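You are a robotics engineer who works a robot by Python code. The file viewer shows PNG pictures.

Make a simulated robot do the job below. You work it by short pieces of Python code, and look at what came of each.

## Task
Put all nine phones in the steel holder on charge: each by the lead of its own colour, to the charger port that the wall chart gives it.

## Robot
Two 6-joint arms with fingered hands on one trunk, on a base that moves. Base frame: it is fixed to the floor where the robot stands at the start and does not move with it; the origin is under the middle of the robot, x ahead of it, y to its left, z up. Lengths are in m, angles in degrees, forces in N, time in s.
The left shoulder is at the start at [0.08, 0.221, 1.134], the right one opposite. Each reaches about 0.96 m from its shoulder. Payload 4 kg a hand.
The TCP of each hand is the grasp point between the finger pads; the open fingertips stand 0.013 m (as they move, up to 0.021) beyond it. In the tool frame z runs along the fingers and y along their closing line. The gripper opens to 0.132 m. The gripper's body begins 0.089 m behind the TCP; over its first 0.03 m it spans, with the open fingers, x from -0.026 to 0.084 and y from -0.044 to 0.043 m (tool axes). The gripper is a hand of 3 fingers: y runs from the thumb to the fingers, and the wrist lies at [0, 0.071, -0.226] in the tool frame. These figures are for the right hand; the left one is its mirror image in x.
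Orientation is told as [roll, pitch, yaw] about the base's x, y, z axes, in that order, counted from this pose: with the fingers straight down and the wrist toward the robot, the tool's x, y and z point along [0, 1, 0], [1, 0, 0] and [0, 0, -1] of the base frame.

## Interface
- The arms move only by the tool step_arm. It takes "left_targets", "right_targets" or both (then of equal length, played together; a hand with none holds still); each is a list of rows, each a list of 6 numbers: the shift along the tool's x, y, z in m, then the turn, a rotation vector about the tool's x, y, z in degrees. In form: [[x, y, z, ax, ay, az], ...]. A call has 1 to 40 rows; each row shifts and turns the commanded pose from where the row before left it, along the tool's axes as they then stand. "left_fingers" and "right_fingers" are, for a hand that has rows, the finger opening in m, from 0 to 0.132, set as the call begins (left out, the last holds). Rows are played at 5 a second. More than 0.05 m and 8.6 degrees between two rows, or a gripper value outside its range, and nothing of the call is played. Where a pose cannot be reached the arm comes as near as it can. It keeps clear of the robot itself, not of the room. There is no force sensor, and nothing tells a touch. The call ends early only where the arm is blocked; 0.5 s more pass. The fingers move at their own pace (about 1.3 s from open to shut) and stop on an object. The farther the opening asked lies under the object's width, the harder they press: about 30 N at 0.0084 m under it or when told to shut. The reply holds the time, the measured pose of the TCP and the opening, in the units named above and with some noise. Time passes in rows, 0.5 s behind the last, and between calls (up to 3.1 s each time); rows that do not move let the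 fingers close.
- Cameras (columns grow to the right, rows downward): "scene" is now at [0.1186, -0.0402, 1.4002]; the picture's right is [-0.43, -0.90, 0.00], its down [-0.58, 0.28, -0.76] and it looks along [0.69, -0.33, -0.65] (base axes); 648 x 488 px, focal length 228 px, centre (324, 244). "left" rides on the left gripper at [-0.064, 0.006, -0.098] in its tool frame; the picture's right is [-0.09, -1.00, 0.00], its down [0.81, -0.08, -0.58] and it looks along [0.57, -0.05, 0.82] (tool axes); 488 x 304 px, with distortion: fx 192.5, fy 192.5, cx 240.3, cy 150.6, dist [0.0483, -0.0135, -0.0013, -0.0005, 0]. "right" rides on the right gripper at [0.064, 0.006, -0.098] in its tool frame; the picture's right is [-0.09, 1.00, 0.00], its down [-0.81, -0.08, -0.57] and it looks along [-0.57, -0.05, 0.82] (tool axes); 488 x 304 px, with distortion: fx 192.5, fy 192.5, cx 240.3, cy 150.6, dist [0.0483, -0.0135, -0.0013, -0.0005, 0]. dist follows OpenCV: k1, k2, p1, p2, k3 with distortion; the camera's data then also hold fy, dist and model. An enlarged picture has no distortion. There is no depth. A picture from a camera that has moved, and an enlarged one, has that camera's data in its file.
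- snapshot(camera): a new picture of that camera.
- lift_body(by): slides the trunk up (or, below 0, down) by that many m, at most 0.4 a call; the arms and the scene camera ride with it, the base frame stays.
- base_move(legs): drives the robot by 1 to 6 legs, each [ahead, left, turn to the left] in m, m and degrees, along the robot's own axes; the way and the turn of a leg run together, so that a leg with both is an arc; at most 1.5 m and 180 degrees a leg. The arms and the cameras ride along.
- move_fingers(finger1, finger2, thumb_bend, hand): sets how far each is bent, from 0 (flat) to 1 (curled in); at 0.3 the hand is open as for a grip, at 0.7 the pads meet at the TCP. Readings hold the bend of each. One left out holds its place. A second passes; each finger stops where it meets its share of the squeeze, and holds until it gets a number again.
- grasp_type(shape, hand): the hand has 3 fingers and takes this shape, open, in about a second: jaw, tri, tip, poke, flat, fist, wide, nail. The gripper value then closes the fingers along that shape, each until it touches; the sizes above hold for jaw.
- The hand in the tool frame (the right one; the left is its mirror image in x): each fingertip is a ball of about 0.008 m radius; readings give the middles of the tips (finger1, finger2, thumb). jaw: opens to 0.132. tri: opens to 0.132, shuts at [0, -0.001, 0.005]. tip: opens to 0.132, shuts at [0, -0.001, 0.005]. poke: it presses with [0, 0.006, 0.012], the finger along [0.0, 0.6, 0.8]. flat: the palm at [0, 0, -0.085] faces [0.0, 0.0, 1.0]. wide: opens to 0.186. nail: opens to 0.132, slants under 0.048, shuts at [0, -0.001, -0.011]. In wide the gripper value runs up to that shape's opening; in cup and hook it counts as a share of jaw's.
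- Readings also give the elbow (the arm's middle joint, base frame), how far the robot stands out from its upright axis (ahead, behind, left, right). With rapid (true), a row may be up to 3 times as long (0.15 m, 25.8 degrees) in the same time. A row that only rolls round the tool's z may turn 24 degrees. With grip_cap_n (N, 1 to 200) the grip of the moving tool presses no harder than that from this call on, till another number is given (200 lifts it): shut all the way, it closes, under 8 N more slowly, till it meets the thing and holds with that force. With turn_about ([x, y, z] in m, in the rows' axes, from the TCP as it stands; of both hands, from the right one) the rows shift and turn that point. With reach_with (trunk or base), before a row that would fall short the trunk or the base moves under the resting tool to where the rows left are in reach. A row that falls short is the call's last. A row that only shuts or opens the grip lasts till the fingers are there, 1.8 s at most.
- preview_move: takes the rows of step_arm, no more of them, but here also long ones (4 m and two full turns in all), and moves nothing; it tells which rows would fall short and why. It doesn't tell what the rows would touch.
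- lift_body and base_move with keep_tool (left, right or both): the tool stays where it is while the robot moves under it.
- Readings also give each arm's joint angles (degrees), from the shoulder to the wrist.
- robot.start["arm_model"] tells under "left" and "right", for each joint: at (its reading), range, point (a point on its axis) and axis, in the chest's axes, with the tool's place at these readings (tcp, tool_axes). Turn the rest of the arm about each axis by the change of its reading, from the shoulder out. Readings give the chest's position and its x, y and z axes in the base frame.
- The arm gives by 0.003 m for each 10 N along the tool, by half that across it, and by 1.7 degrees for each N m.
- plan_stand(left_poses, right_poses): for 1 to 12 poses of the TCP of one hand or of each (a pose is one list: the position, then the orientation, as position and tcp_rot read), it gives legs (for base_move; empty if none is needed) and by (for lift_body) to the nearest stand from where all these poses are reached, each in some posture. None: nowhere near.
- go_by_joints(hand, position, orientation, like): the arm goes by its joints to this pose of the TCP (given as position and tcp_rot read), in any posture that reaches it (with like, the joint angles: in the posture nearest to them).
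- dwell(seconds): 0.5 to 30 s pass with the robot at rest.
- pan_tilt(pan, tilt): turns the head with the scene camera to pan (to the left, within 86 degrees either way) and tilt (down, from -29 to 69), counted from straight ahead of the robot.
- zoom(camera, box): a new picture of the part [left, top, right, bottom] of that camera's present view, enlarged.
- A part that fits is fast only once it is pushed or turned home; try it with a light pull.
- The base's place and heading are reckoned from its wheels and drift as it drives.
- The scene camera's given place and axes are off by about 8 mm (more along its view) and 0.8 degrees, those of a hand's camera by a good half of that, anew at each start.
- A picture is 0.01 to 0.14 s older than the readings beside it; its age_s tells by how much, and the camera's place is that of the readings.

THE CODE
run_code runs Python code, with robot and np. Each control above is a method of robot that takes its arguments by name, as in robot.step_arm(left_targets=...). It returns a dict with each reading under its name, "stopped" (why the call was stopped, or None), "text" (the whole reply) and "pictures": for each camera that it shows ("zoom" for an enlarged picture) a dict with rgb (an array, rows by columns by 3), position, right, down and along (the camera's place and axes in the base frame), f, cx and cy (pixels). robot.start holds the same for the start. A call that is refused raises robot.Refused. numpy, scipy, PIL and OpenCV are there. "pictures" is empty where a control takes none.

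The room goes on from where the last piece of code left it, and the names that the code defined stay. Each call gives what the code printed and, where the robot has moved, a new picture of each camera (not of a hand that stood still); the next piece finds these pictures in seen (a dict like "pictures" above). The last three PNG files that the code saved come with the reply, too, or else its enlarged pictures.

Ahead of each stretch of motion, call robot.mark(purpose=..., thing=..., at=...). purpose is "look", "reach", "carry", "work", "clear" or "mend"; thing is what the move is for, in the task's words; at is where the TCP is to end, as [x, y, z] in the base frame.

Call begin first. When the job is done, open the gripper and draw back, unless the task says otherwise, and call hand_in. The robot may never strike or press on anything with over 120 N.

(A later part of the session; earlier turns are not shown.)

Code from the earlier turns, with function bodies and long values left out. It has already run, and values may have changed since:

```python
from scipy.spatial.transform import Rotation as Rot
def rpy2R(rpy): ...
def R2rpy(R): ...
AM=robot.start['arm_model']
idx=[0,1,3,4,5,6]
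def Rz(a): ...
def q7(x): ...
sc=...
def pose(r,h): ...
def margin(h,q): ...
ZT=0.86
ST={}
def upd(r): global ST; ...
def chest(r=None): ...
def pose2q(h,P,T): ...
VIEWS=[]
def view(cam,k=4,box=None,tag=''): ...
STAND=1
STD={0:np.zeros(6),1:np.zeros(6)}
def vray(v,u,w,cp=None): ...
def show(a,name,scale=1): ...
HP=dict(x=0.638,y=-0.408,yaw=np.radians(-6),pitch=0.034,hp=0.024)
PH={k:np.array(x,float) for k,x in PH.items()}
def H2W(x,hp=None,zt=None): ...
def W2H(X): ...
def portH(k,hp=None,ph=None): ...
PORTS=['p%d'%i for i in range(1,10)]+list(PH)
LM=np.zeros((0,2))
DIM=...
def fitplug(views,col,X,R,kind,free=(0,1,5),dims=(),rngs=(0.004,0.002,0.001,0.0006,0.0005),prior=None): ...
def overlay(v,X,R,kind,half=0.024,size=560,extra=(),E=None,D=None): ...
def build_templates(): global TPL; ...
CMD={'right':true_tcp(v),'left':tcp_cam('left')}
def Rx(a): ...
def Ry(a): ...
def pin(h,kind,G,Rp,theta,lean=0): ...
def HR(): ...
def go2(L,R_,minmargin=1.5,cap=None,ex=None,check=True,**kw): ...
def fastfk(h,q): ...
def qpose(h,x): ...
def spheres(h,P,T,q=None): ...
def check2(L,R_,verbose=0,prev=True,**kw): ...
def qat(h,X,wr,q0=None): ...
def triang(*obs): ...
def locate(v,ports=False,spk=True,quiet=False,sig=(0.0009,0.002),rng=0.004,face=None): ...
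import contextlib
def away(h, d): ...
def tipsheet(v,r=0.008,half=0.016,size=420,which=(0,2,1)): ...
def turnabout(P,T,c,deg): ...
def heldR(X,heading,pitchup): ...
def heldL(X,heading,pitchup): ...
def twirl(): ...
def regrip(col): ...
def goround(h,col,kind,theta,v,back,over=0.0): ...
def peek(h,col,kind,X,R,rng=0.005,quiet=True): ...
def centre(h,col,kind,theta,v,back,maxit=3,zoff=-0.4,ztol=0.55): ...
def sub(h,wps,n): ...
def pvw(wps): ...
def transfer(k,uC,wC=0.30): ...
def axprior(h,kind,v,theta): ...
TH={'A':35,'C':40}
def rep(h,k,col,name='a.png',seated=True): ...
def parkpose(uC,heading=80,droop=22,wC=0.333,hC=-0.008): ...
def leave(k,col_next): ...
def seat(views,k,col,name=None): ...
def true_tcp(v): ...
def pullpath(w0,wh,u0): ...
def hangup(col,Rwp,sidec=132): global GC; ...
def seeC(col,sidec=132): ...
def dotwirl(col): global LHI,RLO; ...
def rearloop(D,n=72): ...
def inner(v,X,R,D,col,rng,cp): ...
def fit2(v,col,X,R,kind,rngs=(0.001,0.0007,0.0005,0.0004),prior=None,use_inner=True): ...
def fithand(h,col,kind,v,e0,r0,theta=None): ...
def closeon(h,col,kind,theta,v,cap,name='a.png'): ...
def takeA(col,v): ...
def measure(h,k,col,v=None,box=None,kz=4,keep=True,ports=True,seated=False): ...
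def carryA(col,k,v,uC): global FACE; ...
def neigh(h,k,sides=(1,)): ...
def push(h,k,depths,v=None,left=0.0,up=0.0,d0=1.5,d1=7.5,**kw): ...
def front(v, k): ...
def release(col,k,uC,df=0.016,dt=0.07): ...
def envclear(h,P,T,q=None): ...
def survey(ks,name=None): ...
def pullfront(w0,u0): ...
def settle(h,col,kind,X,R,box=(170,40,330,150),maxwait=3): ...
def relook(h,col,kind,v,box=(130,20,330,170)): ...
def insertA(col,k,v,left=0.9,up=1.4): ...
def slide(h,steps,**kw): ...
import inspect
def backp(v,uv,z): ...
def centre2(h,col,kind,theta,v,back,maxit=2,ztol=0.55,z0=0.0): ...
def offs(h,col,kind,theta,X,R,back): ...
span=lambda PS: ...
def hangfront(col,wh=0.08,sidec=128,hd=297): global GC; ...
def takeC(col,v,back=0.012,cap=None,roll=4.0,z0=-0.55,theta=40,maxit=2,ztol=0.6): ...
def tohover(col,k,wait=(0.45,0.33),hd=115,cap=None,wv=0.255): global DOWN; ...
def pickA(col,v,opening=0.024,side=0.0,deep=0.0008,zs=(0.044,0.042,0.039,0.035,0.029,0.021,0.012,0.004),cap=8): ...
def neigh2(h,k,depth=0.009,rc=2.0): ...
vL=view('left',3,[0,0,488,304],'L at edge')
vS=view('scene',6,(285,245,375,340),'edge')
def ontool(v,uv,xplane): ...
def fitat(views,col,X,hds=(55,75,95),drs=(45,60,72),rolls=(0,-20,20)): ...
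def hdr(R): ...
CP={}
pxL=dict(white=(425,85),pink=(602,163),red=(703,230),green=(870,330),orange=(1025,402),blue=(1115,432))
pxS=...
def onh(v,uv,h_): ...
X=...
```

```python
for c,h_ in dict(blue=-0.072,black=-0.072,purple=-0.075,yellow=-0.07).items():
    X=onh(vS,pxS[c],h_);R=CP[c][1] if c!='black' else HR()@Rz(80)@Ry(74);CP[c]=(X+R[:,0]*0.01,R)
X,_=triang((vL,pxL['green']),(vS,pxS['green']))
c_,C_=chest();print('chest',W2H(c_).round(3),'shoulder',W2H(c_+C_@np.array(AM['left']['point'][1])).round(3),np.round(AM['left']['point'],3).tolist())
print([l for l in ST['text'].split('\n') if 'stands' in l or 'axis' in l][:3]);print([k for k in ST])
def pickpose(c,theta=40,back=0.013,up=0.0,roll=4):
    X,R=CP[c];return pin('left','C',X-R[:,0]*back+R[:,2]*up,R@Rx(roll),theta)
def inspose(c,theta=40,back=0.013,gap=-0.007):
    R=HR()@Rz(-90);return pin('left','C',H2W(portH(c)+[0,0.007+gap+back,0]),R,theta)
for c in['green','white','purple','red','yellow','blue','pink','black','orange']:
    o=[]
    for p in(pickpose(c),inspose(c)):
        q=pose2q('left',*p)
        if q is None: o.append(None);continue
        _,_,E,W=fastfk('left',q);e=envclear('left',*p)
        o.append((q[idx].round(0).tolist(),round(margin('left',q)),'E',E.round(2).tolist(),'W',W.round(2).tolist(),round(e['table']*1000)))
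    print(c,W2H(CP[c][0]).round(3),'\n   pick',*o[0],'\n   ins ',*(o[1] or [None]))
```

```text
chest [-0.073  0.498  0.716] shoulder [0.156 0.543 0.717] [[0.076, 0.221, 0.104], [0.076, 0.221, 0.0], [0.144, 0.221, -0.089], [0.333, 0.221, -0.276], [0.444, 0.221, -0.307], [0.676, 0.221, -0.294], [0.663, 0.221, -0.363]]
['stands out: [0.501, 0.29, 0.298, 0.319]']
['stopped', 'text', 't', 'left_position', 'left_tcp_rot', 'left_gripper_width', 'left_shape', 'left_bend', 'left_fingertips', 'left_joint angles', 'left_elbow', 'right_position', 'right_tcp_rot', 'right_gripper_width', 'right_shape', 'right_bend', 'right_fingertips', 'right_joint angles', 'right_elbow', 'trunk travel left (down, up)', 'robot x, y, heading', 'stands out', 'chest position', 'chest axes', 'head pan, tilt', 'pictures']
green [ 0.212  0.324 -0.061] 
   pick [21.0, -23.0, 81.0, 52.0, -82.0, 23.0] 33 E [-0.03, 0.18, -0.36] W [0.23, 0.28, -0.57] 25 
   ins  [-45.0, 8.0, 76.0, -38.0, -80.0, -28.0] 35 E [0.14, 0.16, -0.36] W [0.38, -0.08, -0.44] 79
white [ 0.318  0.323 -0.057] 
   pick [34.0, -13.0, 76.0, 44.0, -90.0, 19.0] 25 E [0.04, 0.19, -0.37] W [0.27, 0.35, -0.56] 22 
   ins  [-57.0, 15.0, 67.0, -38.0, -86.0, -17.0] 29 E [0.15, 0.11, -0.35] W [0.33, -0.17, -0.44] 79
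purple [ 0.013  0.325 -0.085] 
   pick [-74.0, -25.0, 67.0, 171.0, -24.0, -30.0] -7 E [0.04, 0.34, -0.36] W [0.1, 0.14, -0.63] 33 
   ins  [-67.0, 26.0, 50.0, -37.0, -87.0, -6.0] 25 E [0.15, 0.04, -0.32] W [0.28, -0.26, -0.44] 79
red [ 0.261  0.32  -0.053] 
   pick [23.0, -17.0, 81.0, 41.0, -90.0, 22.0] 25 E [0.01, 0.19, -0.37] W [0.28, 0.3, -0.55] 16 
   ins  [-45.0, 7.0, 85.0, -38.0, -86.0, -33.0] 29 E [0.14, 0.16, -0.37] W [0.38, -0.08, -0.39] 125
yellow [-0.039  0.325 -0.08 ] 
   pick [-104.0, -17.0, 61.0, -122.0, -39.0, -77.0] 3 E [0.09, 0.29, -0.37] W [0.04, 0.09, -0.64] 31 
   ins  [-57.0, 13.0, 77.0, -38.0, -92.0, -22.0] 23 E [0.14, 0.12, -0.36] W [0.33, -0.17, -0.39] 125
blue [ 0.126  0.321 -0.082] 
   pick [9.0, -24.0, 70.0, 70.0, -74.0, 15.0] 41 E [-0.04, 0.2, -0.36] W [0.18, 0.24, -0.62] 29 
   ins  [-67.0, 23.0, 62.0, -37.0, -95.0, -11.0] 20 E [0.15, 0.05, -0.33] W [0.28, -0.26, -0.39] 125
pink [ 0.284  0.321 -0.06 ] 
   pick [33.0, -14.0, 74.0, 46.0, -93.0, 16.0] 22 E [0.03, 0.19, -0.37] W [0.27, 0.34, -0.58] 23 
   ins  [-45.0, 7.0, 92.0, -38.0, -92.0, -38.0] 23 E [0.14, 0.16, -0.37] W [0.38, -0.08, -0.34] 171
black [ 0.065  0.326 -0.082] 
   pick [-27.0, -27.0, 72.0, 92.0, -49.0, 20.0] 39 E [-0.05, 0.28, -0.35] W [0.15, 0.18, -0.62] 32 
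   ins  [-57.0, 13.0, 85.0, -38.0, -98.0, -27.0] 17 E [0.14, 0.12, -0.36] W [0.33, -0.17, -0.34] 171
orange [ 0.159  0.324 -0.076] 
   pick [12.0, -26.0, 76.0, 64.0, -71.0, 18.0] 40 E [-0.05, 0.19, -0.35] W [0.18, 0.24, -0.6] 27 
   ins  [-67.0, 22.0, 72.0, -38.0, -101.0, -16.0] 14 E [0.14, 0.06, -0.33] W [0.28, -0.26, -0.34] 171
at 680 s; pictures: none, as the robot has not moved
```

```python
@contextlib.contextmanager
def standat(u,w,hd,z):
    global ST
    old=ST;ST=dict(ST);ST['chest position']=list(H2W(np.array([u,w,z-ZT])));ST['chest axes']=(HR()@Rz(hd)).T.tolist()
    try: yield
    finally: ST=old
print(np.round(ST['chest axes'],3).tolist(),ST['robot x, y, heading'],hdr(chest()[1]))
ORDER=['green','white','purple','red','yellow','blue','pink','black','orange']
PP_=[pickpose(c) for c in ORDER]+[inspose(c) for c in ORDER]
def score(u,w,hd,z,sel=range(18),full=False):
    out=[]
    with standat(u,w,hd,z):
        for i in sel:
            q=pose2q('left',*PP_[i])
            if q is None: return -99
            E=fastfk('left',q)[2];x=q[idx]
            out.append(min(margin('left',q),abs(x[4])-15,(max(E[0]+0.045,abs(E[1])-0.185)*1000-10)*0.6))
    return out if full else min(out)
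with standat(-0.073,0.498,-59.9,1.5775): print(pose2q('left',*PP_[0])[idx].round(0))
res=[]
for u in np.arange(-0.32,-0.04,0.04):
    for w in np.arange(0.42,0.62,0.04):
        for hd in(-90,-75,-60,-45,-30):
            for z in(1.46,1.52,1.578):
                res.append((round(score(u,w,hd,z),1),round(u,2),round(w,2),hd,z))
res.sort(reverse=True);print(res[:25])
```

```text
[[0.41, -0.912, -0.001], [0.912, 0.41, -0.0], [0.001, -0.001, 1.0]] [0.6167, 0.1032, -65.9] [-60.   0.  -0.]
[ 21. -23.  81.  52. -82.  23.]
[(np.float64(21.4), np.float64(-0.2), np.float64(0.58), -60, 1.578), (np.float64(20.2), np.float64(-0.16), np.float64(0.5), -45, 1.578), (np.float64(19.9), np.float64(-0.16), np.float64(0.46), -30, 1.578), (np.float64(19.6), np.float64(-0.2), np.float64(0.5), -45, 1.578), (np.float64(19.1), np.float64(-0.24), np.float64(0.58), -45, 1.52), (np.float64(18.9), np.float64(-0.12), np.float64(0.46), -30, 1.578), (np.float64(18.9), np.float64(-0.16), np.float64(0.42), -30, 1.578), (np.float64(18.7), np.float64(-0.2), np.float64(0.58), -45, 1.52), (np.float64(17.9), np.float64(-0.2), np.float64(0.54), -30, 1.52), (np.float64(17.0), np.float64(-0.16), np.float64(0.5), -30, 1.52), (np.float64(16.2), np.float64(-0.2), np.float64(0.5), -30, 1.52), (np.float64(15.8), np.float64(-0.2), np.float64(0.54), -45, 1.52), (np.float64(15.5), np.float64(-0.24), np.float64(0.54), -60, 1.578), (np.float64(15.2), np.float64(-0.24), np.float64(0.58), -30, 1.46), (np.float64(15.1), np.float64(-0.16), np.float64(0.54), -45, 1.52), (np.float64(15.1), np.float64(-0.2), np.float64(0.58), -30, 1.46), (np.float64(15.1), np.float64(-0.24), np.float64(0.54), -45, 1.52), (np.float64(14.9), np.float64(-0.2), np.float64(0.58), -60, 1.52), (np.float64(14.2), np.float64(-0.24), np.float64(0.5), -30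, 1.52), (np.float64(14.1), np.float64(-0.16), np.float64(0.58), -60, 1.578), (np.float64(13.7), np.float64(-0.28), np.float64(0.54), -45, 1.52), (np.float64(13.6), np.float64(-0.12), np.float64(0.5), -30, 1.52), (np.float64(13.4), np.float64(-0.16), np.float64(0.5), -45, 1.52), (np.float64(13.4), np.float64(-0.16), np.float64(0.46), -30, 1.52), (np.float64(13.3), np.float64(-0.16), np.float64(0.58), -45, 1.46)]
at 680 s; pictures: none, as the robot has not moved
```

```python
Xb,e=triang((vL,(817,225)),(vS,np.array((334,772))/1.6));print('estop',W2H(Xb).round(3),Xb[2].round(3),e)
Xs,e=triang((vL,(794,186)),(vS,np.array((322,688))/1.6));print('screw',W2H(Xs).round(3),Xs[2].round(3),e)
zb=Xs[2];c_,C_=chest()
def onz(v,uv,z):
    o,d=vray(v,*uv);return o+d*(z-o[2])/d[2]
pts=[onz(vS,np.array(p)/1.6,zb) for p in[(140,860),(180,750),(230,685),(330,645),(420,655),(600,720),(760,785),(825,840),(858,905)]]+[onz(vL,p,zb) for p in[(727,280),(733,440),(760,478),(810,490),(1116,345),(1085,430),(1048,470)]]
print([((X-c_)@C_)[:2].round(3).tolist() for X in pts]);print([W2H(X)[:2].round(3).tolist() for X in pts])
show(robot.start['pictures']['scene']['rgb'],'a.png',2)
sc=[(a['id'],a['tag'],a['st']['t'],a['rgb'].shape) for a in VIEWS if a['cam']=='scene'][:14];print(sc)
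```

```text
estop [ 0.12   0.437 -0.623] 0.238 [0.78, 0.78]
screw [ 0.166  0.409 -0.607] 0.254 [0.84, 0.84]
[[0.059, 0.239], [0.131, 0.239], [0.181, 0.222], [0.227, 0.166], [0.24, 0.106], [0.239, -0.023], [0.233, -0.136], [0.214, -0.186], [0.182, -0.216], [0.095, 0.24], [-0.142, 0.24], [-0.213, 0.201], [-0.234, 0.125], [0.008, -0.228], [-0.118, -0.232], [-0.187, -0.205]]
[[0.162, 0.568], [0.198, 0.506], [0.208, 0.454], [0.184, 0.387], [0.138, 0.345], [0.026, 0.281], [-0.074, 0.229], [-0.127, 0.221], [-0.169, 0.232], [0.181, 0.538], [0.061, 0.743], [-0.008, 0.784], [-0.084, 0.765], [-0.267, 0.377], [-0.334, 0.484], [-0.346, 0.558]]
Traceback (most recent call last):
  File "code255", line 9, in <module>
    sc=[(a['id'],a['tag'],a['st']['t'],a['rgb'].shape) for a in VIEWS if a['cam']=='scene'][:14];print(sc)
                          ~^^^^^^
KeyError: 'st'
at 680 s; pictures: a.png
```

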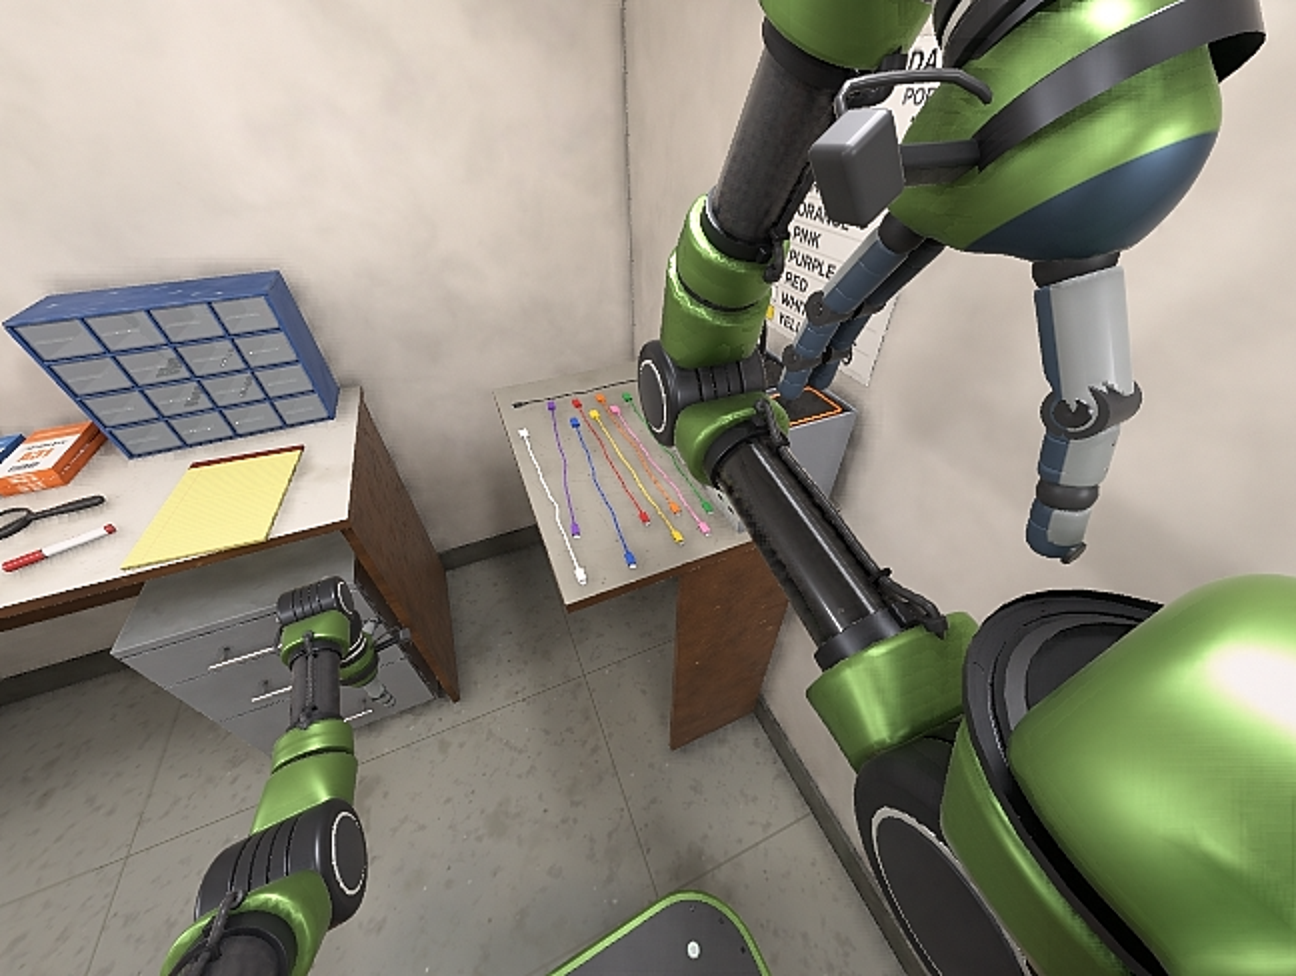

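```python
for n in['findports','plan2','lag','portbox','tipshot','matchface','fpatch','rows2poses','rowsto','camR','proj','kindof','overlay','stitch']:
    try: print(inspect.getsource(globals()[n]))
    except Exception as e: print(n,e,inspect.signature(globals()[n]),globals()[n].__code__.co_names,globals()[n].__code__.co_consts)
print(STAND,STD,HP,{k:np.round(v_,4).tolist() for k,v_ in PH.items()},len(LM),len(TPL),PORTS)
print(np.round([W2H([*LM[j],ZT])[:2] for j in TPL],2).tolist())
```

```text
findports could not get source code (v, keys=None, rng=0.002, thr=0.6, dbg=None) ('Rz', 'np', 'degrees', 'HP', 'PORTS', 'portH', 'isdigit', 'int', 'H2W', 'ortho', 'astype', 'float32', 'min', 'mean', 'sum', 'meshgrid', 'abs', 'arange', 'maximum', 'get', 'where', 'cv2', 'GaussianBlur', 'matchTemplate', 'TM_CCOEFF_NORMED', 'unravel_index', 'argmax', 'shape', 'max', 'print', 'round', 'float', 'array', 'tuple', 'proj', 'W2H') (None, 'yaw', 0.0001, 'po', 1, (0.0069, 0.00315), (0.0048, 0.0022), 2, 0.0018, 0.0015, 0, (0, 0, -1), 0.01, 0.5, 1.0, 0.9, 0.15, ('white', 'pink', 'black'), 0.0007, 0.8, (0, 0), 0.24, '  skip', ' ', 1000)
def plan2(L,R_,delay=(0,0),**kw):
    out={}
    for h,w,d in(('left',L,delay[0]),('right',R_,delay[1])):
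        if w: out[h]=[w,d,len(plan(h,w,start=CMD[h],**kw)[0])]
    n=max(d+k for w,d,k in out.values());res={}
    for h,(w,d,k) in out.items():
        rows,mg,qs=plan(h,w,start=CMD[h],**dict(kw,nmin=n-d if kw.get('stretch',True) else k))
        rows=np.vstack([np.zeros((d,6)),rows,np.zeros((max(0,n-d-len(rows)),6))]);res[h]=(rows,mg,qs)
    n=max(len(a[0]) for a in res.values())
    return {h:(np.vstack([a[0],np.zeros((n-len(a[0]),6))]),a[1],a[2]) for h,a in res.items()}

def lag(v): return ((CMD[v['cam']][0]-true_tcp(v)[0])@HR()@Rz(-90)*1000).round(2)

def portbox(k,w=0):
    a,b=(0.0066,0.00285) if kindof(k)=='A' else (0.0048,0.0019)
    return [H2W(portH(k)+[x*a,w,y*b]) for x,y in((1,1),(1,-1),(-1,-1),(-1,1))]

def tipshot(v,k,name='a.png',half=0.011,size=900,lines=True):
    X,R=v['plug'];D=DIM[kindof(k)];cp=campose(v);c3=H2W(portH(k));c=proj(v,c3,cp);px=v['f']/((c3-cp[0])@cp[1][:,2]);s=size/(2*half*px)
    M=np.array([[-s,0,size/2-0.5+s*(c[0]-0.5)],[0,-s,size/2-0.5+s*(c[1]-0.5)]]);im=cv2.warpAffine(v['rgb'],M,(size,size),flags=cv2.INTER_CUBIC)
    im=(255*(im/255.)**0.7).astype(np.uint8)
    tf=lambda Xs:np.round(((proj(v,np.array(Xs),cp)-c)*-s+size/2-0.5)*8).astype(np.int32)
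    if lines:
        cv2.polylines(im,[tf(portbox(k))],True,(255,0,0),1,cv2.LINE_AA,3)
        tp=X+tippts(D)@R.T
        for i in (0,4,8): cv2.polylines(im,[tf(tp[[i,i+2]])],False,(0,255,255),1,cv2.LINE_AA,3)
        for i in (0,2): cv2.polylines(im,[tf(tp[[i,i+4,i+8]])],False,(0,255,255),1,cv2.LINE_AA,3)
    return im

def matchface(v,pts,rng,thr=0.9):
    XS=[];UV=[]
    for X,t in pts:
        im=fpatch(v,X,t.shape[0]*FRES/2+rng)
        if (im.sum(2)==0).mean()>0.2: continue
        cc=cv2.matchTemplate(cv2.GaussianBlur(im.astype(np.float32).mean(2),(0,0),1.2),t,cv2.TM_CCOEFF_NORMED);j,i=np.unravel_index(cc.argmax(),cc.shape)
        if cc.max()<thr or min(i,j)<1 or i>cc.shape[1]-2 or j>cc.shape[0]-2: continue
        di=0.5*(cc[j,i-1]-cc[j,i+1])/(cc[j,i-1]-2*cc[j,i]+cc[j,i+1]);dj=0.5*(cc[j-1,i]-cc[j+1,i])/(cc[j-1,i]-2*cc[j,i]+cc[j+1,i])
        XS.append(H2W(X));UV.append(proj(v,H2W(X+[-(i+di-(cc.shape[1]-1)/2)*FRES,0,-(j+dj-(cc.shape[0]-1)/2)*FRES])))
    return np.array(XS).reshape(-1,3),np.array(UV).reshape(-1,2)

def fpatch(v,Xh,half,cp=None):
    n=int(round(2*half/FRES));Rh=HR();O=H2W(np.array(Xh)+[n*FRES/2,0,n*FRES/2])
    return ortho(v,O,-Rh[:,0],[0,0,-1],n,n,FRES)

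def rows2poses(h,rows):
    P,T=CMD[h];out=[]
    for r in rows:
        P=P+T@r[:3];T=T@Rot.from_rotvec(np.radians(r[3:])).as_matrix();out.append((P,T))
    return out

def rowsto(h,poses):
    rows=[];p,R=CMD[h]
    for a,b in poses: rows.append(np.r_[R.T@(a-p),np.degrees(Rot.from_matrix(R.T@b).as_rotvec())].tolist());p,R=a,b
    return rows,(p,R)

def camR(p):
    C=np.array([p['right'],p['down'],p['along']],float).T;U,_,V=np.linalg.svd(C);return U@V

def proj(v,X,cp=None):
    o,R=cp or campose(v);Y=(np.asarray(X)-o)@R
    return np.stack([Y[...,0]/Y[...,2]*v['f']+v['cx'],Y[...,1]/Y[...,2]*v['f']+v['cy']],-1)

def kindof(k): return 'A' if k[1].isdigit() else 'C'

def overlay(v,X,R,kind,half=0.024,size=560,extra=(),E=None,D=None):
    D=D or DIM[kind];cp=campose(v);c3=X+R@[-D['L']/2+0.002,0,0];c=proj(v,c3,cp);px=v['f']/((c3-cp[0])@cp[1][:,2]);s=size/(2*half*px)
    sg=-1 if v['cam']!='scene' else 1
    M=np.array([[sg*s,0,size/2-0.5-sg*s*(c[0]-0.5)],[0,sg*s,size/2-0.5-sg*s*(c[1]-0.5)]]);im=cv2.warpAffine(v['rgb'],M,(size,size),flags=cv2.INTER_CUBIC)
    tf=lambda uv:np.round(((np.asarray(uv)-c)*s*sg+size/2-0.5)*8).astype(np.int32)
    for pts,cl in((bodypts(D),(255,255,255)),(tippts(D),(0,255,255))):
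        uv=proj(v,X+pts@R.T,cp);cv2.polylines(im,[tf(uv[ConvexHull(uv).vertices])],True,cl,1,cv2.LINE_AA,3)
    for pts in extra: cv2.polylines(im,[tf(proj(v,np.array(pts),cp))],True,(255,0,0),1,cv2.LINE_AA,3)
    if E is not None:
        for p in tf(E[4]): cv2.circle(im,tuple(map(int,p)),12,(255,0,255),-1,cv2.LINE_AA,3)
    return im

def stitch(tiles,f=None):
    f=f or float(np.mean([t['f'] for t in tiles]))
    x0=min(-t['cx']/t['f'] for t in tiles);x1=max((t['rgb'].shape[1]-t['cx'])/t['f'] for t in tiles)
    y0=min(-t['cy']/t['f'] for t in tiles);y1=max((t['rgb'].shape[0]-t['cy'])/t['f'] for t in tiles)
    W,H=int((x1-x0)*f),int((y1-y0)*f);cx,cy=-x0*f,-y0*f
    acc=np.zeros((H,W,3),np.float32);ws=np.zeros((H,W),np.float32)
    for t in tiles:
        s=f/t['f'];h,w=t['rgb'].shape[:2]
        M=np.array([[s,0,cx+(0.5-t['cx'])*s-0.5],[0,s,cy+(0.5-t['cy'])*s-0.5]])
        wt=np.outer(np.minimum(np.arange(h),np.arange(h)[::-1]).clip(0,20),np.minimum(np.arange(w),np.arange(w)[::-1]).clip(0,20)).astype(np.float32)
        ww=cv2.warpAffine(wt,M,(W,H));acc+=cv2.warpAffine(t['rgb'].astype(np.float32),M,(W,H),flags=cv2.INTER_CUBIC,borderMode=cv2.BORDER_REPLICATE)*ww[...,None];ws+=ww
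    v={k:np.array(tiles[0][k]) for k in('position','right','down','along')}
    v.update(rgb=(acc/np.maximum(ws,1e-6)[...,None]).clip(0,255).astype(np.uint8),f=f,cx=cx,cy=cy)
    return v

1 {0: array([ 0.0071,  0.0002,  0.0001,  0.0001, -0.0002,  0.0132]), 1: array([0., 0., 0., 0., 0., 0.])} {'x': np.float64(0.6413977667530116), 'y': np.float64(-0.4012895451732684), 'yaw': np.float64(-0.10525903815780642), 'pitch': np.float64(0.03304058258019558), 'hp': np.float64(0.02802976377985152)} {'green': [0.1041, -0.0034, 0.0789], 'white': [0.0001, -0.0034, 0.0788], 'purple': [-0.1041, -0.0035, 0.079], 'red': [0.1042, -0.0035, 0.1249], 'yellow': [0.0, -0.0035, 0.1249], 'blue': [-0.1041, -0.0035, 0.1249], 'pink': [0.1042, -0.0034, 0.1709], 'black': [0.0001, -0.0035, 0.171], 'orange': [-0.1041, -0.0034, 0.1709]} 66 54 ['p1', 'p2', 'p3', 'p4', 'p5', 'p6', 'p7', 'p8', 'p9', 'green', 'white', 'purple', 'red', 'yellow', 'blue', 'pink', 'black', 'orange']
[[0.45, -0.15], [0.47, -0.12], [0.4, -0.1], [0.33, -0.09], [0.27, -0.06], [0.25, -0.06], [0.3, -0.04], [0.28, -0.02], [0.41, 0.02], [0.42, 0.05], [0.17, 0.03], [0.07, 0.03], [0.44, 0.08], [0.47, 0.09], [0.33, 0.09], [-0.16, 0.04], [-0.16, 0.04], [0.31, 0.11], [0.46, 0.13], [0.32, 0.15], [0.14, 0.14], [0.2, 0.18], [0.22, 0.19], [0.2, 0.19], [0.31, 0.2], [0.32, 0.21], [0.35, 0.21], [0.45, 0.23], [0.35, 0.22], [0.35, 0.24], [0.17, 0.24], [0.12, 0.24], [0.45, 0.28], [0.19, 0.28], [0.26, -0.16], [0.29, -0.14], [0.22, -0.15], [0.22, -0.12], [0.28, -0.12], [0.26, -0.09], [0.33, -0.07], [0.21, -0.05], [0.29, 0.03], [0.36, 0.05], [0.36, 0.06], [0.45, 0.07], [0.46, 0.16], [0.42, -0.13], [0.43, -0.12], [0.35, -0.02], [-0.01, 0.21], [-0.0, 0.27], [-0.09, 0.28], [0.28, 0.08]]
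at 680 s; pictures: none, as the robot has not moved
```

```python
S2=(-0.165,0.505,-45,1.578)
print(np.round(score(*S2,full=True)))
with standat(*S2):
    for i,p in enumerate(PP_):
        q=pose2q('left',*p);print(ORDER[i%9],'pick' if i<9 else 'ins ',q[idx].round(0),fastfk('left',q)[2].round(2))
    LS=[spheres('left',*p) for p in PP_]
    LX=np.vstack([a for a,r in LS]);LR=np.concatenate([r for a,r in LS])
    tg=H2W(np.array([-0.02,0.01,0.12]))
    def costR(x,pr=False):
        q=q7(list(x));P,T=qpose('right',list(x));Xs,r=spheres('right',P,T,q);e=envclear('right',P,T,q)
        da=(np.linalg.norm(Xs[:,None]-LX[None],axis=2)-r[:,None]-LR[None]).min()
        o=P+T@[0.064,0.006,-0.098];d=T.T@(tg-o);dist=np.linalg.norm(d);d/=dist;a=np.degrees(np.arccos(d@np.array([-0.26,-0.02,0.965])))
        oh=W2H(o);mg=margin('right',q)
        c=(a/8)**2+((oh[1]-0.12)/0.04)**2+((oh[2]-0.17)/0.06)**2+((dist-0.33)/0.08)**2+(max(0,0.075-da)/0.01)**2+(max(0,0.07-min(e['wall'],e['holder'],e['table']))/0.01)**2+(max(0,0.04-e['body'])/0.01)**2+(max(0,15-mg)/3)**2
        if pr: print(np.round(x),round(c,1),'cam',oh.round(2),'tcp',W2H(P).round(2),'ang',round(a),'arm',round(da,3),{k:round(v_,2) for k,v_ in e.items()},round(mg),fastfk('right',q)[2].round(2))
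        return c
    from scipy.optimize import minimize
    rng_=np.random.default_rng(1);sol=[]
    for t_ in range(14):
        x0=np.array([rng_.uniform(-20,90),rng_.uniform(-30,20),rng_.uniform(60,130),rng_.uniform(-100,100),rng_.uniform(-100,-20),rng_.uniform(-90,90)])
        s=minimize(costR,x0,method='Powell',options=dict(maxfev=1500,xtol=0.3,ftol=0.01));sol.append((s.fun,s.x))
    sol.sort(key=lambda a:a[0])
    for f_,x in sol[:7]: costR(x,True)
print(np.array(AM['right']['range'])[idx].tolist(),ST['right_joint angles'])
```

```text
[28. 27. 34. 23. 22. 32. 24. 33. 35. 39. 36. 25. 40. 34. 29. 34. 27. 22.]
green pick [ 10.  -5.  66.  50. -87.  24.] [ 0.08  0.22 -0.38]
white pick [ 18.   7.  54.  45. -88.  19.] [ 0.16  0.25 -0.37]
purple pick [-22. -19.  64.  85. -60.  14.] [-0.    0.25 -0.37]
red pick [ 10.   2.  63.  40. -92.  21.] [ 0.13  0.23 -0.37]
yellow pick [-56. -21.  63. 131. -37.  -7.] [ 0.02  0.3  -0.36]
blue pick [  6.  -8.  59.  62. -83.  15.] [ 0.06  0.22 -0.38]
pink pick [ 17.   6.  53.  47. -91.  16.] [ 0.15  0.24 -0.37]
black pick [ -6. -15.  65.  68. -75.  20.] [ 0.02  0.23 -0.37]
orange pick [  7. -10.  65.  58. -80.  18.] [ 0.05  0.22 -0.38]
green ins  [-45.  17.  64. -37. -68. -38.] [ 0.18  0.12 -0.35]
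white ins  [-57.  19.  61. -39. -75. -27.] [ 0.16  0.09 -0.34]
purple ins  [-68.  26.  50. -39. -79. -16.] [ 0.15  0.04 -0.32]
red ins  [-45.  16.  74. -36. -75. -43.] [ 0.17  0.12 -0.35]
yellow ins  [-57.  17.  71. -38. -81. -33.] [ 0.16  0.1  -0.35]
blue ins  [-68.  23.  62. -38. -86. -22.] [ 0.14  0.05 -0.33]
pink ins  [-45.  15.  82. -35. -81. -48.] [ 0.17  0.13 -0.35]
black ins  [-57.  17.  79. -37. -88. -38.] [ 0.16  0.1  -0.35]
orange ins  [-68.  22.  72. -38. -93. -27.] [ 0.14  0.06 -0.33]
[ -58.  -52.   78. -122. -101.    6.] 0.6 cam [-0.35  0.12  0.13] tcp [-0.23  0.11  0.15] ang 3 arm 0.073 {'wall': np.float64(0.29), 'holder': np.float64(0.13), 'table': np.float64(0.13), 'desk': np.float64(0.6), 'body': np.float64(0.27)} 14 [-0.07 -0.45 -0.26]
[  93.    5.   56. -142.  101.   36.] 2.7 cam [-0.39  0.11  0.09] tcp [-0.3   0.04  0.1 ] ang 3 arm 0.072 {'wall': np.float64(0.16), 'holder': np.float64(0.15), 'table': np.float64(0.14), 'desk': np.float64(0.62), 'body': np.float64(0.12)} 14 [ 0.07 -0.29 -0.37]
[ 93.   5.  43.  74. -94. 158.] 8.8 cam [-0.36  0.06  0.02] tcp [-0.26  0.04  0.09] ang 6 arm 0.073 {'wall': np.float64(0.18), 'holder': np.float64(0.11), 'table': np.float64(0.12), 'desk': np.float64(0.63), 'body': np.float64(0.12)} 14 [ 0.07 -0.29 -0.37]
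[ 91.   5.  40.  76. -92. 157.] 9.3 cam [-0.34  0.07  0.02] tcp [-0.25  0.04  0.09] ang 6 arm 0.071 {'wall': np.float64(0.18), 'holder': np.float64(0.09), 'table': np.float64(0.1), 'desk': np.float64(0.63), 'body': np.float64(0.12)} 15 [ 0.08 -0.29 -0.37]
[ 81.  -9.  85.  73. -89. 158.] 21.5 cam [-0.34  0.01  0.12] tcp [-0.23  0.01  0.15] ang 7 arm 0.041 {'wall': np.float64(0.14), 'holder': np.float64(0.07), 'table': np.float64(0.15), 'desk': np.float64(0.55), 'body': np.float64(0.12)} 14 [ 0.07 -0.2  -0.38]
[ -1. -54. 108.  72. -31. -26.] 28.3 cam [-0.13  0.29  0.2 ] tcp [-0.11  0.21  0.12] ang 19 arm 0.055 {'wall': np.float64(0.38), 'holder': np.float64(0.19), 'table': np.float64(0.09), 'desk': np.float64(0.43), 'body': np.float64(0.04)} 12 [-0.2  -0.22 -0.25]
[ 65. -23. 136.  40. -74. 161.] 29.7 cam [-0.34  0.    0.33] tcp [-0.24 -0.    0.27] ang 18 arm 0.051 {'wall': np.float64(0.14), 'holder': np.float64(0.12), 'table': np.float64(0.28), 'desk': np.float64(0.5), 'body': np.float64(0.07)} 11 [ 0.03 -0.12 -0.36]
[[-107.0, 107.0], [-66.0, 124.0], [2.0, 147.0], [-164.0, 164.0], [-115.0, 115.0], [-172.0, 172.0]] [-31.7, 2.1, 0.0, 82.1, -27.5, -108.0, 6.3]
at 680 s; pictures: none, as the robot has not moved
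```

```python
RPARK=[-58,-52,78,-122,-100,6]
with standat(*S2):
    X,R=CP['green'];pv=pickpose('green');pv=(pv[0]+HR()@[0.004,0.035,0.115],pv[1]);qLv=pose2q('left',*pv)[idx];print(qLv.round(0),W2H(pv[0]).round(3))
Lv=qpose('left',qLv);Rp_=qpose('right',RPARK);print(W2H(Lv[0]).round(3),W2H(Rp_[0]).round(3))
L=[away('left',(0.004,-0.006,0.05)),Lv]
R_=[qat('right',(0.03,0.085,0.115),(-35,-106,6),[-30,0,90]),qat('right',(-0.11,0.13,0.15),(-72,-102,6),[-40,-30,90]),Rp_]
kw=dict(v=0.035,w=7,mode='hyb')
PS=check2(L,R_,verbose=3,**kw)
for t_ in np.linspace(0,1,5):
    with standat(-0.073-0.092*t_,0.498+0.007*t_,-59.9+14.9*t_,1.578):
        a=qpose('left',qLv);b=qpose('right',RPARK)
        print(W2H(a[0]).round(2),{k:round(x*1000) for k,x in envclear('left',*a).items()},W2H(b[0]).round(2),{k:round(x*1000) for k,x in envclear('right',*b).items()})
```

```text
[  16.  -15.   97.   49. -105.   35.] [0.21  0.361 0.067]
[0.252 0.263 0.066] [-0.246  0.131  0.142]
  left 79 rows margin 10 jump 1 {'wall': (413, 57), 'holder': (241, 55), 'table': (17, 0), 'desk': (224, 0), 'body': (36, 12)} end q [  16.  -15.   97.   49. -105.   35.]
  right 79 rows margin -19 jump 199 {'wall': (220, 0), 'holder': (25, 0), 'table': (67, 0), 'desk': (420, 10), 'body': (-35, 41)} end q [ 122.  -22.   78.   96. -123.   92.]
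  arms apart mm 48 at row 56 end 223
    0 (array([ 0.24,  0.33, -0.01]), array([  3., -18.,  92.,  34., -86.,  74.])) (array([0.06, 0.04, 0.07]), array([ -32.,    1.,   84.,  -28., -108.,    6.])) 162
    3 (array([0.24, 0.33, 0.  ]), array([  3., -18.,  94.,  34., -87.,  75.])) (array([0.05, 0.06, 0.09]), array([ -36.,   -6.,   93.,  -32., -107.,    6.])) 151
    6 (array([0.24, 0.33, 0.01]), array([  3., -19.,  97.,  34., -89.,  76.])) (array([0.04, 0.08, 0.11]), array([ -40.,  -12.,  101.,  -35., -107.,    6.])) 151
    9 (array([0.24, 0.33, 0.02]), array([  3., -19.,  99.,  34., -90.,  77.])) (array([0.03, 0.09, 0.12]), array([ -41.,  -15.,  104.,  -35., -105.,    6.])) 159
    12 (array([0.24, 0.33, 0.03]), array([  3., -19., 101.,  34., -92.,  78.])) (array([0.02, 0.09, 0.12]), array([ -41.,  -18.,  108.,  -32., -104.,    9.])) 167
    15 (array([0.24, 0.33, 0.04]), array([  3., -19., 102.,  34., -93.,  78.])) (array([0.01, 0.1 , 0.13]), array([ -38.,  -20.,  112.,  -27., -101.,   13.])) 170
    18 (array([0.24, 0.33, 0.04]), array([  3., -19., 102.,  34., -94.,  78.])) (array([-0.  ,  0.1 ,  0.13]), array([-35., -23., 115., -19., -99.,  19.])) 172
    21 (array([0.24, 0.32, 0.04]), array([  3., -18., 102.,  34., -95.,  78.])) (array([-0.01,  0.11,  0.13]), array([-31., -25., 118., -10., -96.,  27.])) 176
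    24 (array([0.24, 0.32, 0.05]), array([  3., -18., 102.,  34., -95.,  78.])) (array([-0.02,  0.11,  0.14]), array([-25., -26., 121.,   0., -93.,  35.])) 185
    27 (array([0.24, 0.32, 0.05]), array([  3., -18., 102.,  35., -96.,  77.])) (array([-0.02,  0.11,  0.14]), array([-18., -28., 123.,  12., -89.,  45.])) 202
    30 (array([0.24, 0.32, 0.05]), array([  4., -17., 102.,  35., -97.,  76.])) (array([-0.03,  0.12,  0.14]), array([-10., -29., 124.,  24., -86.,  55.])) 230
    33 (array([0.24, 0.31, 0.05]), array([  4., -17., 102.,  35., -98.,  75.])) (array([-0.04,  0.12,  0.14]), array([ -1., -30., 124.,  36., -82.,  65.])) 230
    36 (array([0.25, 0.31, 0.05]), array([  4., -17., 102.,  36., -99.,  74.])) (array([-0.04,  0.12,  0.14]), array([  9., -31., 123.,  48., -79.,  75.])) 241
    39 (array([0.25, 0.31, 0.06]), array([  5., -16., 102.,  36., -99.,  72.])) (array([-0.05,  0.12,  0.15]), array([ 20., -33., 121.,  59., -76.,  85.])) 261
    42 (array([0.25, 0.31, 0.06]), array([   5.,  -16.,  102.,   37., -100.,   71.])) (array([-0.06,  0.12,  0.15]), array([ 31., -34., 118.,  70., -73.,  93.])) 227
    45 (array([0.25, 0.3 , 0.06]), array([   6.,  -16.,  102.,   38., -101.,   69.])) (array([-0.07,  0.13,  0.15]), array([ 42., -37., 115.,  79., -71., 101.])) 190
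    48 (array([0.25, 0.3 , 0.06]), array([   6.,  -16.,  102.,   38., -102.,   67.])) (array([-0.08,  0.13,  0.15]), array([ 52., -39., 111.,  87., -69., 107.])) 151
    51 (array([0.25, 0.3 , 0.06]), array([   7.,  -16.,  102.,   39., -102.,   65.])) (array([-0.09,  0.13,  0.15]), array([ 63., -42., 108.,  93., -67., 112.])) 112
    54 (array([0.25, 0.29, 0.06]), array([   8.,  -16.,  101.,   40., -103.,   62.])) (array([-0.1 ,  0.13,  0.15]), array([ 74., -46., 107.,  96., -67., 115.])) 74
    57 (array([0.25, 0.29, 0.06]), array([   9.,  -15.,  101.,   41., -103.,   59.])) (array([-0.11,  0.13,  0.15]), array([ -90.,  -49.,  107.,  -70., -105.,    7.])) 309
    60 (array([0.25, 0.29, 0.06]), array([  10.,  -15.,  101.,   42., -104.,   56.])) (array([-0.12,  0.12,  0.15]), array([-103.,  -50.,  105.,  -62., -115.,   12.])) 320
    63 (array([0.25, 0.28, 0.06]), array([  11.,  -15.,  100.,   43., -104.,   53.])) (array([-0.14,  0.11,  0.15]), array([ 98., -47., 103.,  96., -76., 113.])) 75
    66 (array([0.25, 0.28, 0.07]), array([  12.,  -15.,  100.,   44., -104.,   49.])) (array([-0.16,  0.1 ,  0.15]), array([103., -43.,  99.,  96., -84., 110.])) 105
    69 (array([0.25, 0.27, 0.07]), array([  13.,  -15.,   99.,   45., -105.,   46.])) (array([-0.18,  0.1 ,  0.15]), array([109., -38.,  94.,  96., -94., 106.])) 138
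    72 (array([0.25, 0.27, 0.07]), array([  14.,  -15.,   98.,   47., -105.,   42.])) (array([-0.21,  0.11,  0.14]), array([ 116.,  -32.,   89.,   96., -105.,  101.])) 174
    75 (array([0.25, 0.27, 0.07]), array([  16.,  -15.,   97.,   48., -105.,   37.])) (array([-0.23,  0.12,  0.14]), array([ 122.,  -27.,   82.,   96., -116.,   96.])) 208
    78 (array([0.25, 0.26, 0.07]), array([  16.,  -15.,   97.,   49., -105.,   35.])) (array([-0.25,  0.13,  0.14]), array([ 122.,  -22.,   78.,   96., -123.,   92.])) 223
   ["right hand would fall short: row 40 (row 40: the arm would meet the robot's body; short by 0.003 m and 7.0 degrees; no clear posture reaches the last pose from here; it does with the base 0.0 m ahead and 0.1 to the left; it does with the tool turned by [-14.0, 0.0, -5.0] degrees about the base axes; with reach_with the robot looks for a place from which the rows are in reach)"]
[0.25 0.26 0.07] {'wall': 420, 'holder': 249, 'table': 75, 'desk': 248, 'body': 65} [-0.25  0.13  0.14] {'wall': 316, 'holder': 158, 'table': 128, 'desk': 468, 'body': 178}
[0.24 0.29 0.07] {'wall': 445, 'holder': 269, 'table': 75, 'desk': 228, 'body': 65} [-0.25  0.12  0.14] {'wall': 306, 'holder': 149, 'table': 129, 'desk': 474, 'body': 178}
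[0.23 0.31 0.07] {'wall': 470, 'holder': 290, 'table': 77, 'desk': 208, 'body': 65} [-0.24  0.12  0.14] {'wall': 298, 'holder': 142, 'table': 131, 'desk': 480, 'body': 178}
[0.22 0.33 0.07] {'wall': 497, 'holder': 313, 'table': 86, 'desk': 190, 'body': 65} [-0.24  0.11  0.14] {'wall': 291, 'holder': 135, 'table': 130, 'desk': 486, 'body': 178}
[0.21 0.36 0.07] {'wall': 524, 'holder': 337, 'table': 101, 'desk': 173, 'body': 65} [-0.24  0.11  0.14] {'wall': 286, 'holder': 129, 'table': 129, 'desk': 492, 'body': 178}
at 680 s; pictures: scene
```

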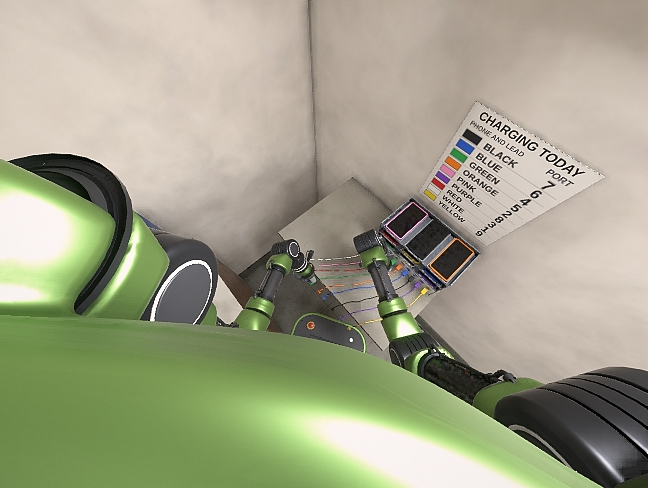

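```python
R1=qat('right',(0.035,0.09,0.15),(-35,-106,6),[-30,0,90]);qa=pose2q('right',*R1)[idx];print(qa.round(0))
for RP in([-58,-52,78,-122,-100,6],[-55,-55,84,-115,-100,6]):
  print(RP)
  for t_ in np.linspace(0,1,9):
    x=qa+(np.array(RP)-qa)*t_;q=q7(list(x));P,T=qpose('right',list(x));e=envclear('right',P,T,q)
    a,ra=spheres('left',*Lv);b,rb=spheres('right',P,T,q);d=(np.linalg.norm(a[:,None]-b[None],axis=2)-ra[:,None]-rb[None]).min()
    print('  ',x.round(0),W2H(P).round(2),{k:round(v_*1000) for k,v_ in e.items()},round(d*1000),fastfk('right',q)[2].round(2),fastfk('right',q)[3].round(2))
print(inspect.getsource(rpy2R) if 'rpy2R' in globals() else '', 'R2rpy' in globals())
```

```text
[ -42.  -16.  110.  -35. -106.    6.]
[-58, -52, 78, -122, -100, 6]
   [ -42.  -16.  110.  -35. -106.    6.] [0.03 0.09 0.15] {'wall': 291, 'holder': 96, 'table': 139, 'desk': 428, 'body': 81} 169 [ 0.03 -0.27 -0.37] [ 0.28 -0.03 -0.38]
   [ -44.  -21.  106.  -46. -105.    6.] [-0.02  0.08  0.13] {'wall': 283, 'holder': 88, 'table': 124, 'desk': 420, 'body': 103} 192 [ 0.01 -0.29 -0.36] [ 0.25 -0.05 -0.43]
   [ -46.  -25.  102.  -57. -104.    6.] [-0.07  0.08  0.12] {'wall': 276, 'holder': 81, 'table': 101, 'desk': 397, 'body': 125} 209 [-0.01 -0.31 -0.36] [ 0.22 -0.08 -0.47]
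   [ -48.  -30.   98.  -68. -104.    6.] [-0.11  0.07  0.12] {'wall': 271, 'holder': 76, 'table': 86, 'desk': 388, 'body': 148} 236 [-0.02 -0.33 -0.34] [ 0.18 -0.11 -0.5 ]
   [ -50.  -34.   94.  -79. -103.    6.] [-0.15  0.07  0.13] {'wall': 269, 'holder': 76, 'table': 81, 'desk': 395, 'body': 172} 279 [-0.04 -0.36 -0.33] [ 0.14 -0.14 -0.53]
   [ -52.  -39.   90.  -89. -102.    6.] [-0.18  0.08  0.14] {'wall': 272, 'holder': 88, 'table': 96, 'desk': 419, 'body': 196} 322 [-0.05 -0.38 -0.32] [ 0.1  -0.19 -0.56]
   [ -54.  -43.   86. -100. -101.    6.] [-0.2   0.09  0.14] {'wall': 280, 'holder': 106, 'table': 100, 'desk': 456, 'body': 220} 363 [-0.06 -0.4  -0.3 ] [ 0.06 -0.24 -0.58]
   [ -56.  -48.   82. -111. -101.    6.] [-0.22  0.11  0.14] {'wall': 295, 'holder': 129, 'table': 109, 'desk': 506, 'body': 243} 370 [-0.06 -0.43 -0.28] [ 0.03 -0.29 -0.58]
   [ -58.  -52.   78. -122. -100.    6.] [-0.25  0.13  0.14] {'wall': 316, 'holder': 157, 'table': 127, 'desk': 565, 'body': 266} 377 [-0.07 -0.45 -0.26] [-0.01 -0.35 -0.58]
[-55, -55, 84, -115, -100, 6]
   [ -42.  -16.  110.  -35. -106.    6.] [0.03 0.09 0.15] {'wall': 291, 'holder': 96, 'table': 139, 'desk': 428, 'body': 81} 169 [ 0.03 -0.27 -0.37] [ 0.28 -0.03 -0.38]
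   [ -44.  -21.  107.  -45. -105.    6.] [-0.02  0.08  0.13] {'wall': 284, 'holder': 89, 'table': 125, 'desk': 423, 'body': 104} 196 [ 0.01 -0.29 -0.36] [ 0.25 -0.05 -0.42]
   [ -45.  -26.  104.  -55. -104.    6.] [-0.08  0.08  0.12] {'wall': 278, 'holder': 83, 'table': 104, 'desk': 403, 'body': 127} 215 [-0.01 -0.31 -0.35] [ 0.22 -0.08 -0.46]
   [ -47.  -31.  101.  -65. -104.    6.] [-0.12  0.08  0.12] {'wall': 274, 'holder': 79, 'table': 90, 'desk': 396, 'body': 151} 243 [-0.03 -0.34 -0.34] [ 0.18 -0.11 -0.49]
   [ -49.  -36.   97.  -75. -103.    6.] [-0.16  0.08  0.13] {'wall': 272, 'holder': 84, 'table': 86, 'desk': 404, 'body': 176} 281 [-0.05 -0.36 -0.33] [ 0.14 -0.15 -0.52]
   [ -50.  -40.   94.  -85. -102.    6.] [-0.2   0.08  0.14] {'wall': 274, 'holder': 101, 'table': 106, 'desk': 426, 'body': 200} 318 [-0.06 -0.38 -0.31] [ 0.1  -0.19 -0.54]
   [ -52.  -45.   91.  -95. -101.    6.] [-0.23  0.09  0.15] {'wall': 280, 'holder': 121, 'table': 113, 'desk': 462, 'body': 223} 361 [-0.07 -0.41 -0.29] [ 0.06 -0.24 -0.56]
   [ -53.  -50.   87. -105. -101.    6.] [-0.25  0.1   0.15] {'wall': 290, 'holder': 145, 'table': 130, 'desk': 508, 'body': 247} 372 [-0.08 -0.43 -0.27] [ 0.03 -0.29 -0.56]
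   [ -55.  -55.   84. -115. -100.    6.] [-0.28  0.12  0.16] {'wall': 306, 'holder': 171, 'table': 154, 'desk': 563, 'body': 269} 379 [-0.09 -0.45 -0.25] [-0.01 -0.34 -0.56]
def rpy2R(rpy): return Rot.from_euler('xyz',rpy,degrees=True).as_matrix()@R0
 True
at 680 s; pictures: none, as the robot has not moved
```

```python
L=[away('left',(0.004,-0.006,0.05)),Lv];R_=[R1];kw=dict(v=0.03,w=7,mode='hyb')
check2(L,R_,prev=False,**kw)
RPARK=[-56,-54,82,-118,-100,6];Rp_=qpose('right',RPARK)
robot.mark(purpose='clear',thing='hands out of the way of the leads before the base shifts',at=Rp_[0].round(3).tolist())
go2(L,R_,**kw)
print(R2rpy(Rp_[1]),q7(RPARK))
upd(robot.go_by_joints(hand='right',position=Rp_[0].tolist(),orientation=[float(a) for a in R2rpy(Rp_[1])],like=[float(a) for a in q7(RPARK)]))
print(ST['stopped'],ST['right_joint angles'],W2H(pose(ST,'right')[0]).round(3),ST['chest position'],ST['t']);CMD['right']=pose(ST,'right')
survey([('p1','white'),('p2','pink'),('p3','red'),('p4','green'),('p5','orange'),('p6','blue'),('p7','black'),('p8','purple'),('p9','yellow')],'a.png')
```

```text
left 12 rows margin 10 jump 9 {'wall': (415, 7), 'holder': (242, 7), 'table': (19, 0), 'desk': (228, 0), 'body': (36, 2)} end q [  16.  -15.   97.   49. -105.   35.]
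  right 12 rows margin 7 jump 3 {'wall': (219, 0), 'holder': (24, 0), 'table': (67, 0), 'desk': (427, 11), 'body': (77, 9)} end q [ -42.  -16.  110.  -35. -106.    6.]
  arms apart mm 145 at row 4 end 169
left 12 rows; margin 10 reading-cmd [ 0.5  2.9 -0.3] [ 0.2  -0.14 -0.03] chest 1.5774 t 682.7
right 12 rows; margin 7 reading-cmd [ 1.7 -0.5 -1.7] [ 0.08  0.18 -0.09] chest 1.5774 t 682.7
[-65.8372  56.8611  52.2359] [ -56.  -54.    0.   82. -118. -100.    6.]
None [-55.1, -54.1, 0.0, 82.5, -118.5, -99.1, 5.9] [-0.264  0.124  0.152] [0.6191, 0.1033, 1.5765] 685.9
  seat p1 white gap/left/up [ 0.23  0.07 -0.  ] [6.6 2.6 0.1] {'n': 149, 'tot': 149, 'inl': 107, 'med': 0.084}
  seat p2 pink gap/left/up [-0.16  0.12  0.04] [-0.2 -3.7 -2. ] {'n': 152, 'tot': 152, 'inl': 146, 'med': 0.042}
  seat p3 red gap/left/up [-0.31  0.03 -0.01] [ 3.4 -0.2 -0.2] {'n': 153, 'tot': 153, 'inl': 151, 'med': 0.029}
  seat p4 green gap/left/up [ 0.42 -0.38 -0.07] [ 0.8 -4.7  4.9] {'n': 157, 'tot': 157, 'inl': 154, 'med': 0.034}
  seat p5 orange gap/left/up [-0.44 -0.19  0.03] [-0.1 -2.8 -1. ] {'n': 159, 'tot': 159, 'inl': 155, 'med': 0.039}
  seat p6 blue gap/left/up [-0.05  0.1  -0.01] [ 0.  -1.2 -3.1] {'n': 158, 'tot': 158, 'inl': 152, 'med': 0.086}
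  seat p7 black gap/left/up [-0.82  0.03  0.1 ] [ 4.5 -6.   0.5] {'n': 164, 'tot': 164, 'inl': 113, 'med': 0.089}
  seat p8 purple gap/left/up [-0.19  0.02  0.  ] [ 1.4 -3.4 -0.7] {'n': 163, 'tot': 163, 'inl': 138, 'med': 0.143}
  seat p9 yellow gap/left/up [3.42 0.02 3.04] [-1.  41.5 -1.4] {'n': 55, 'tot': 164, 'inl': 8, 'med': 0.937}
at 686 s; pictures: scene, right, left, a.png
```

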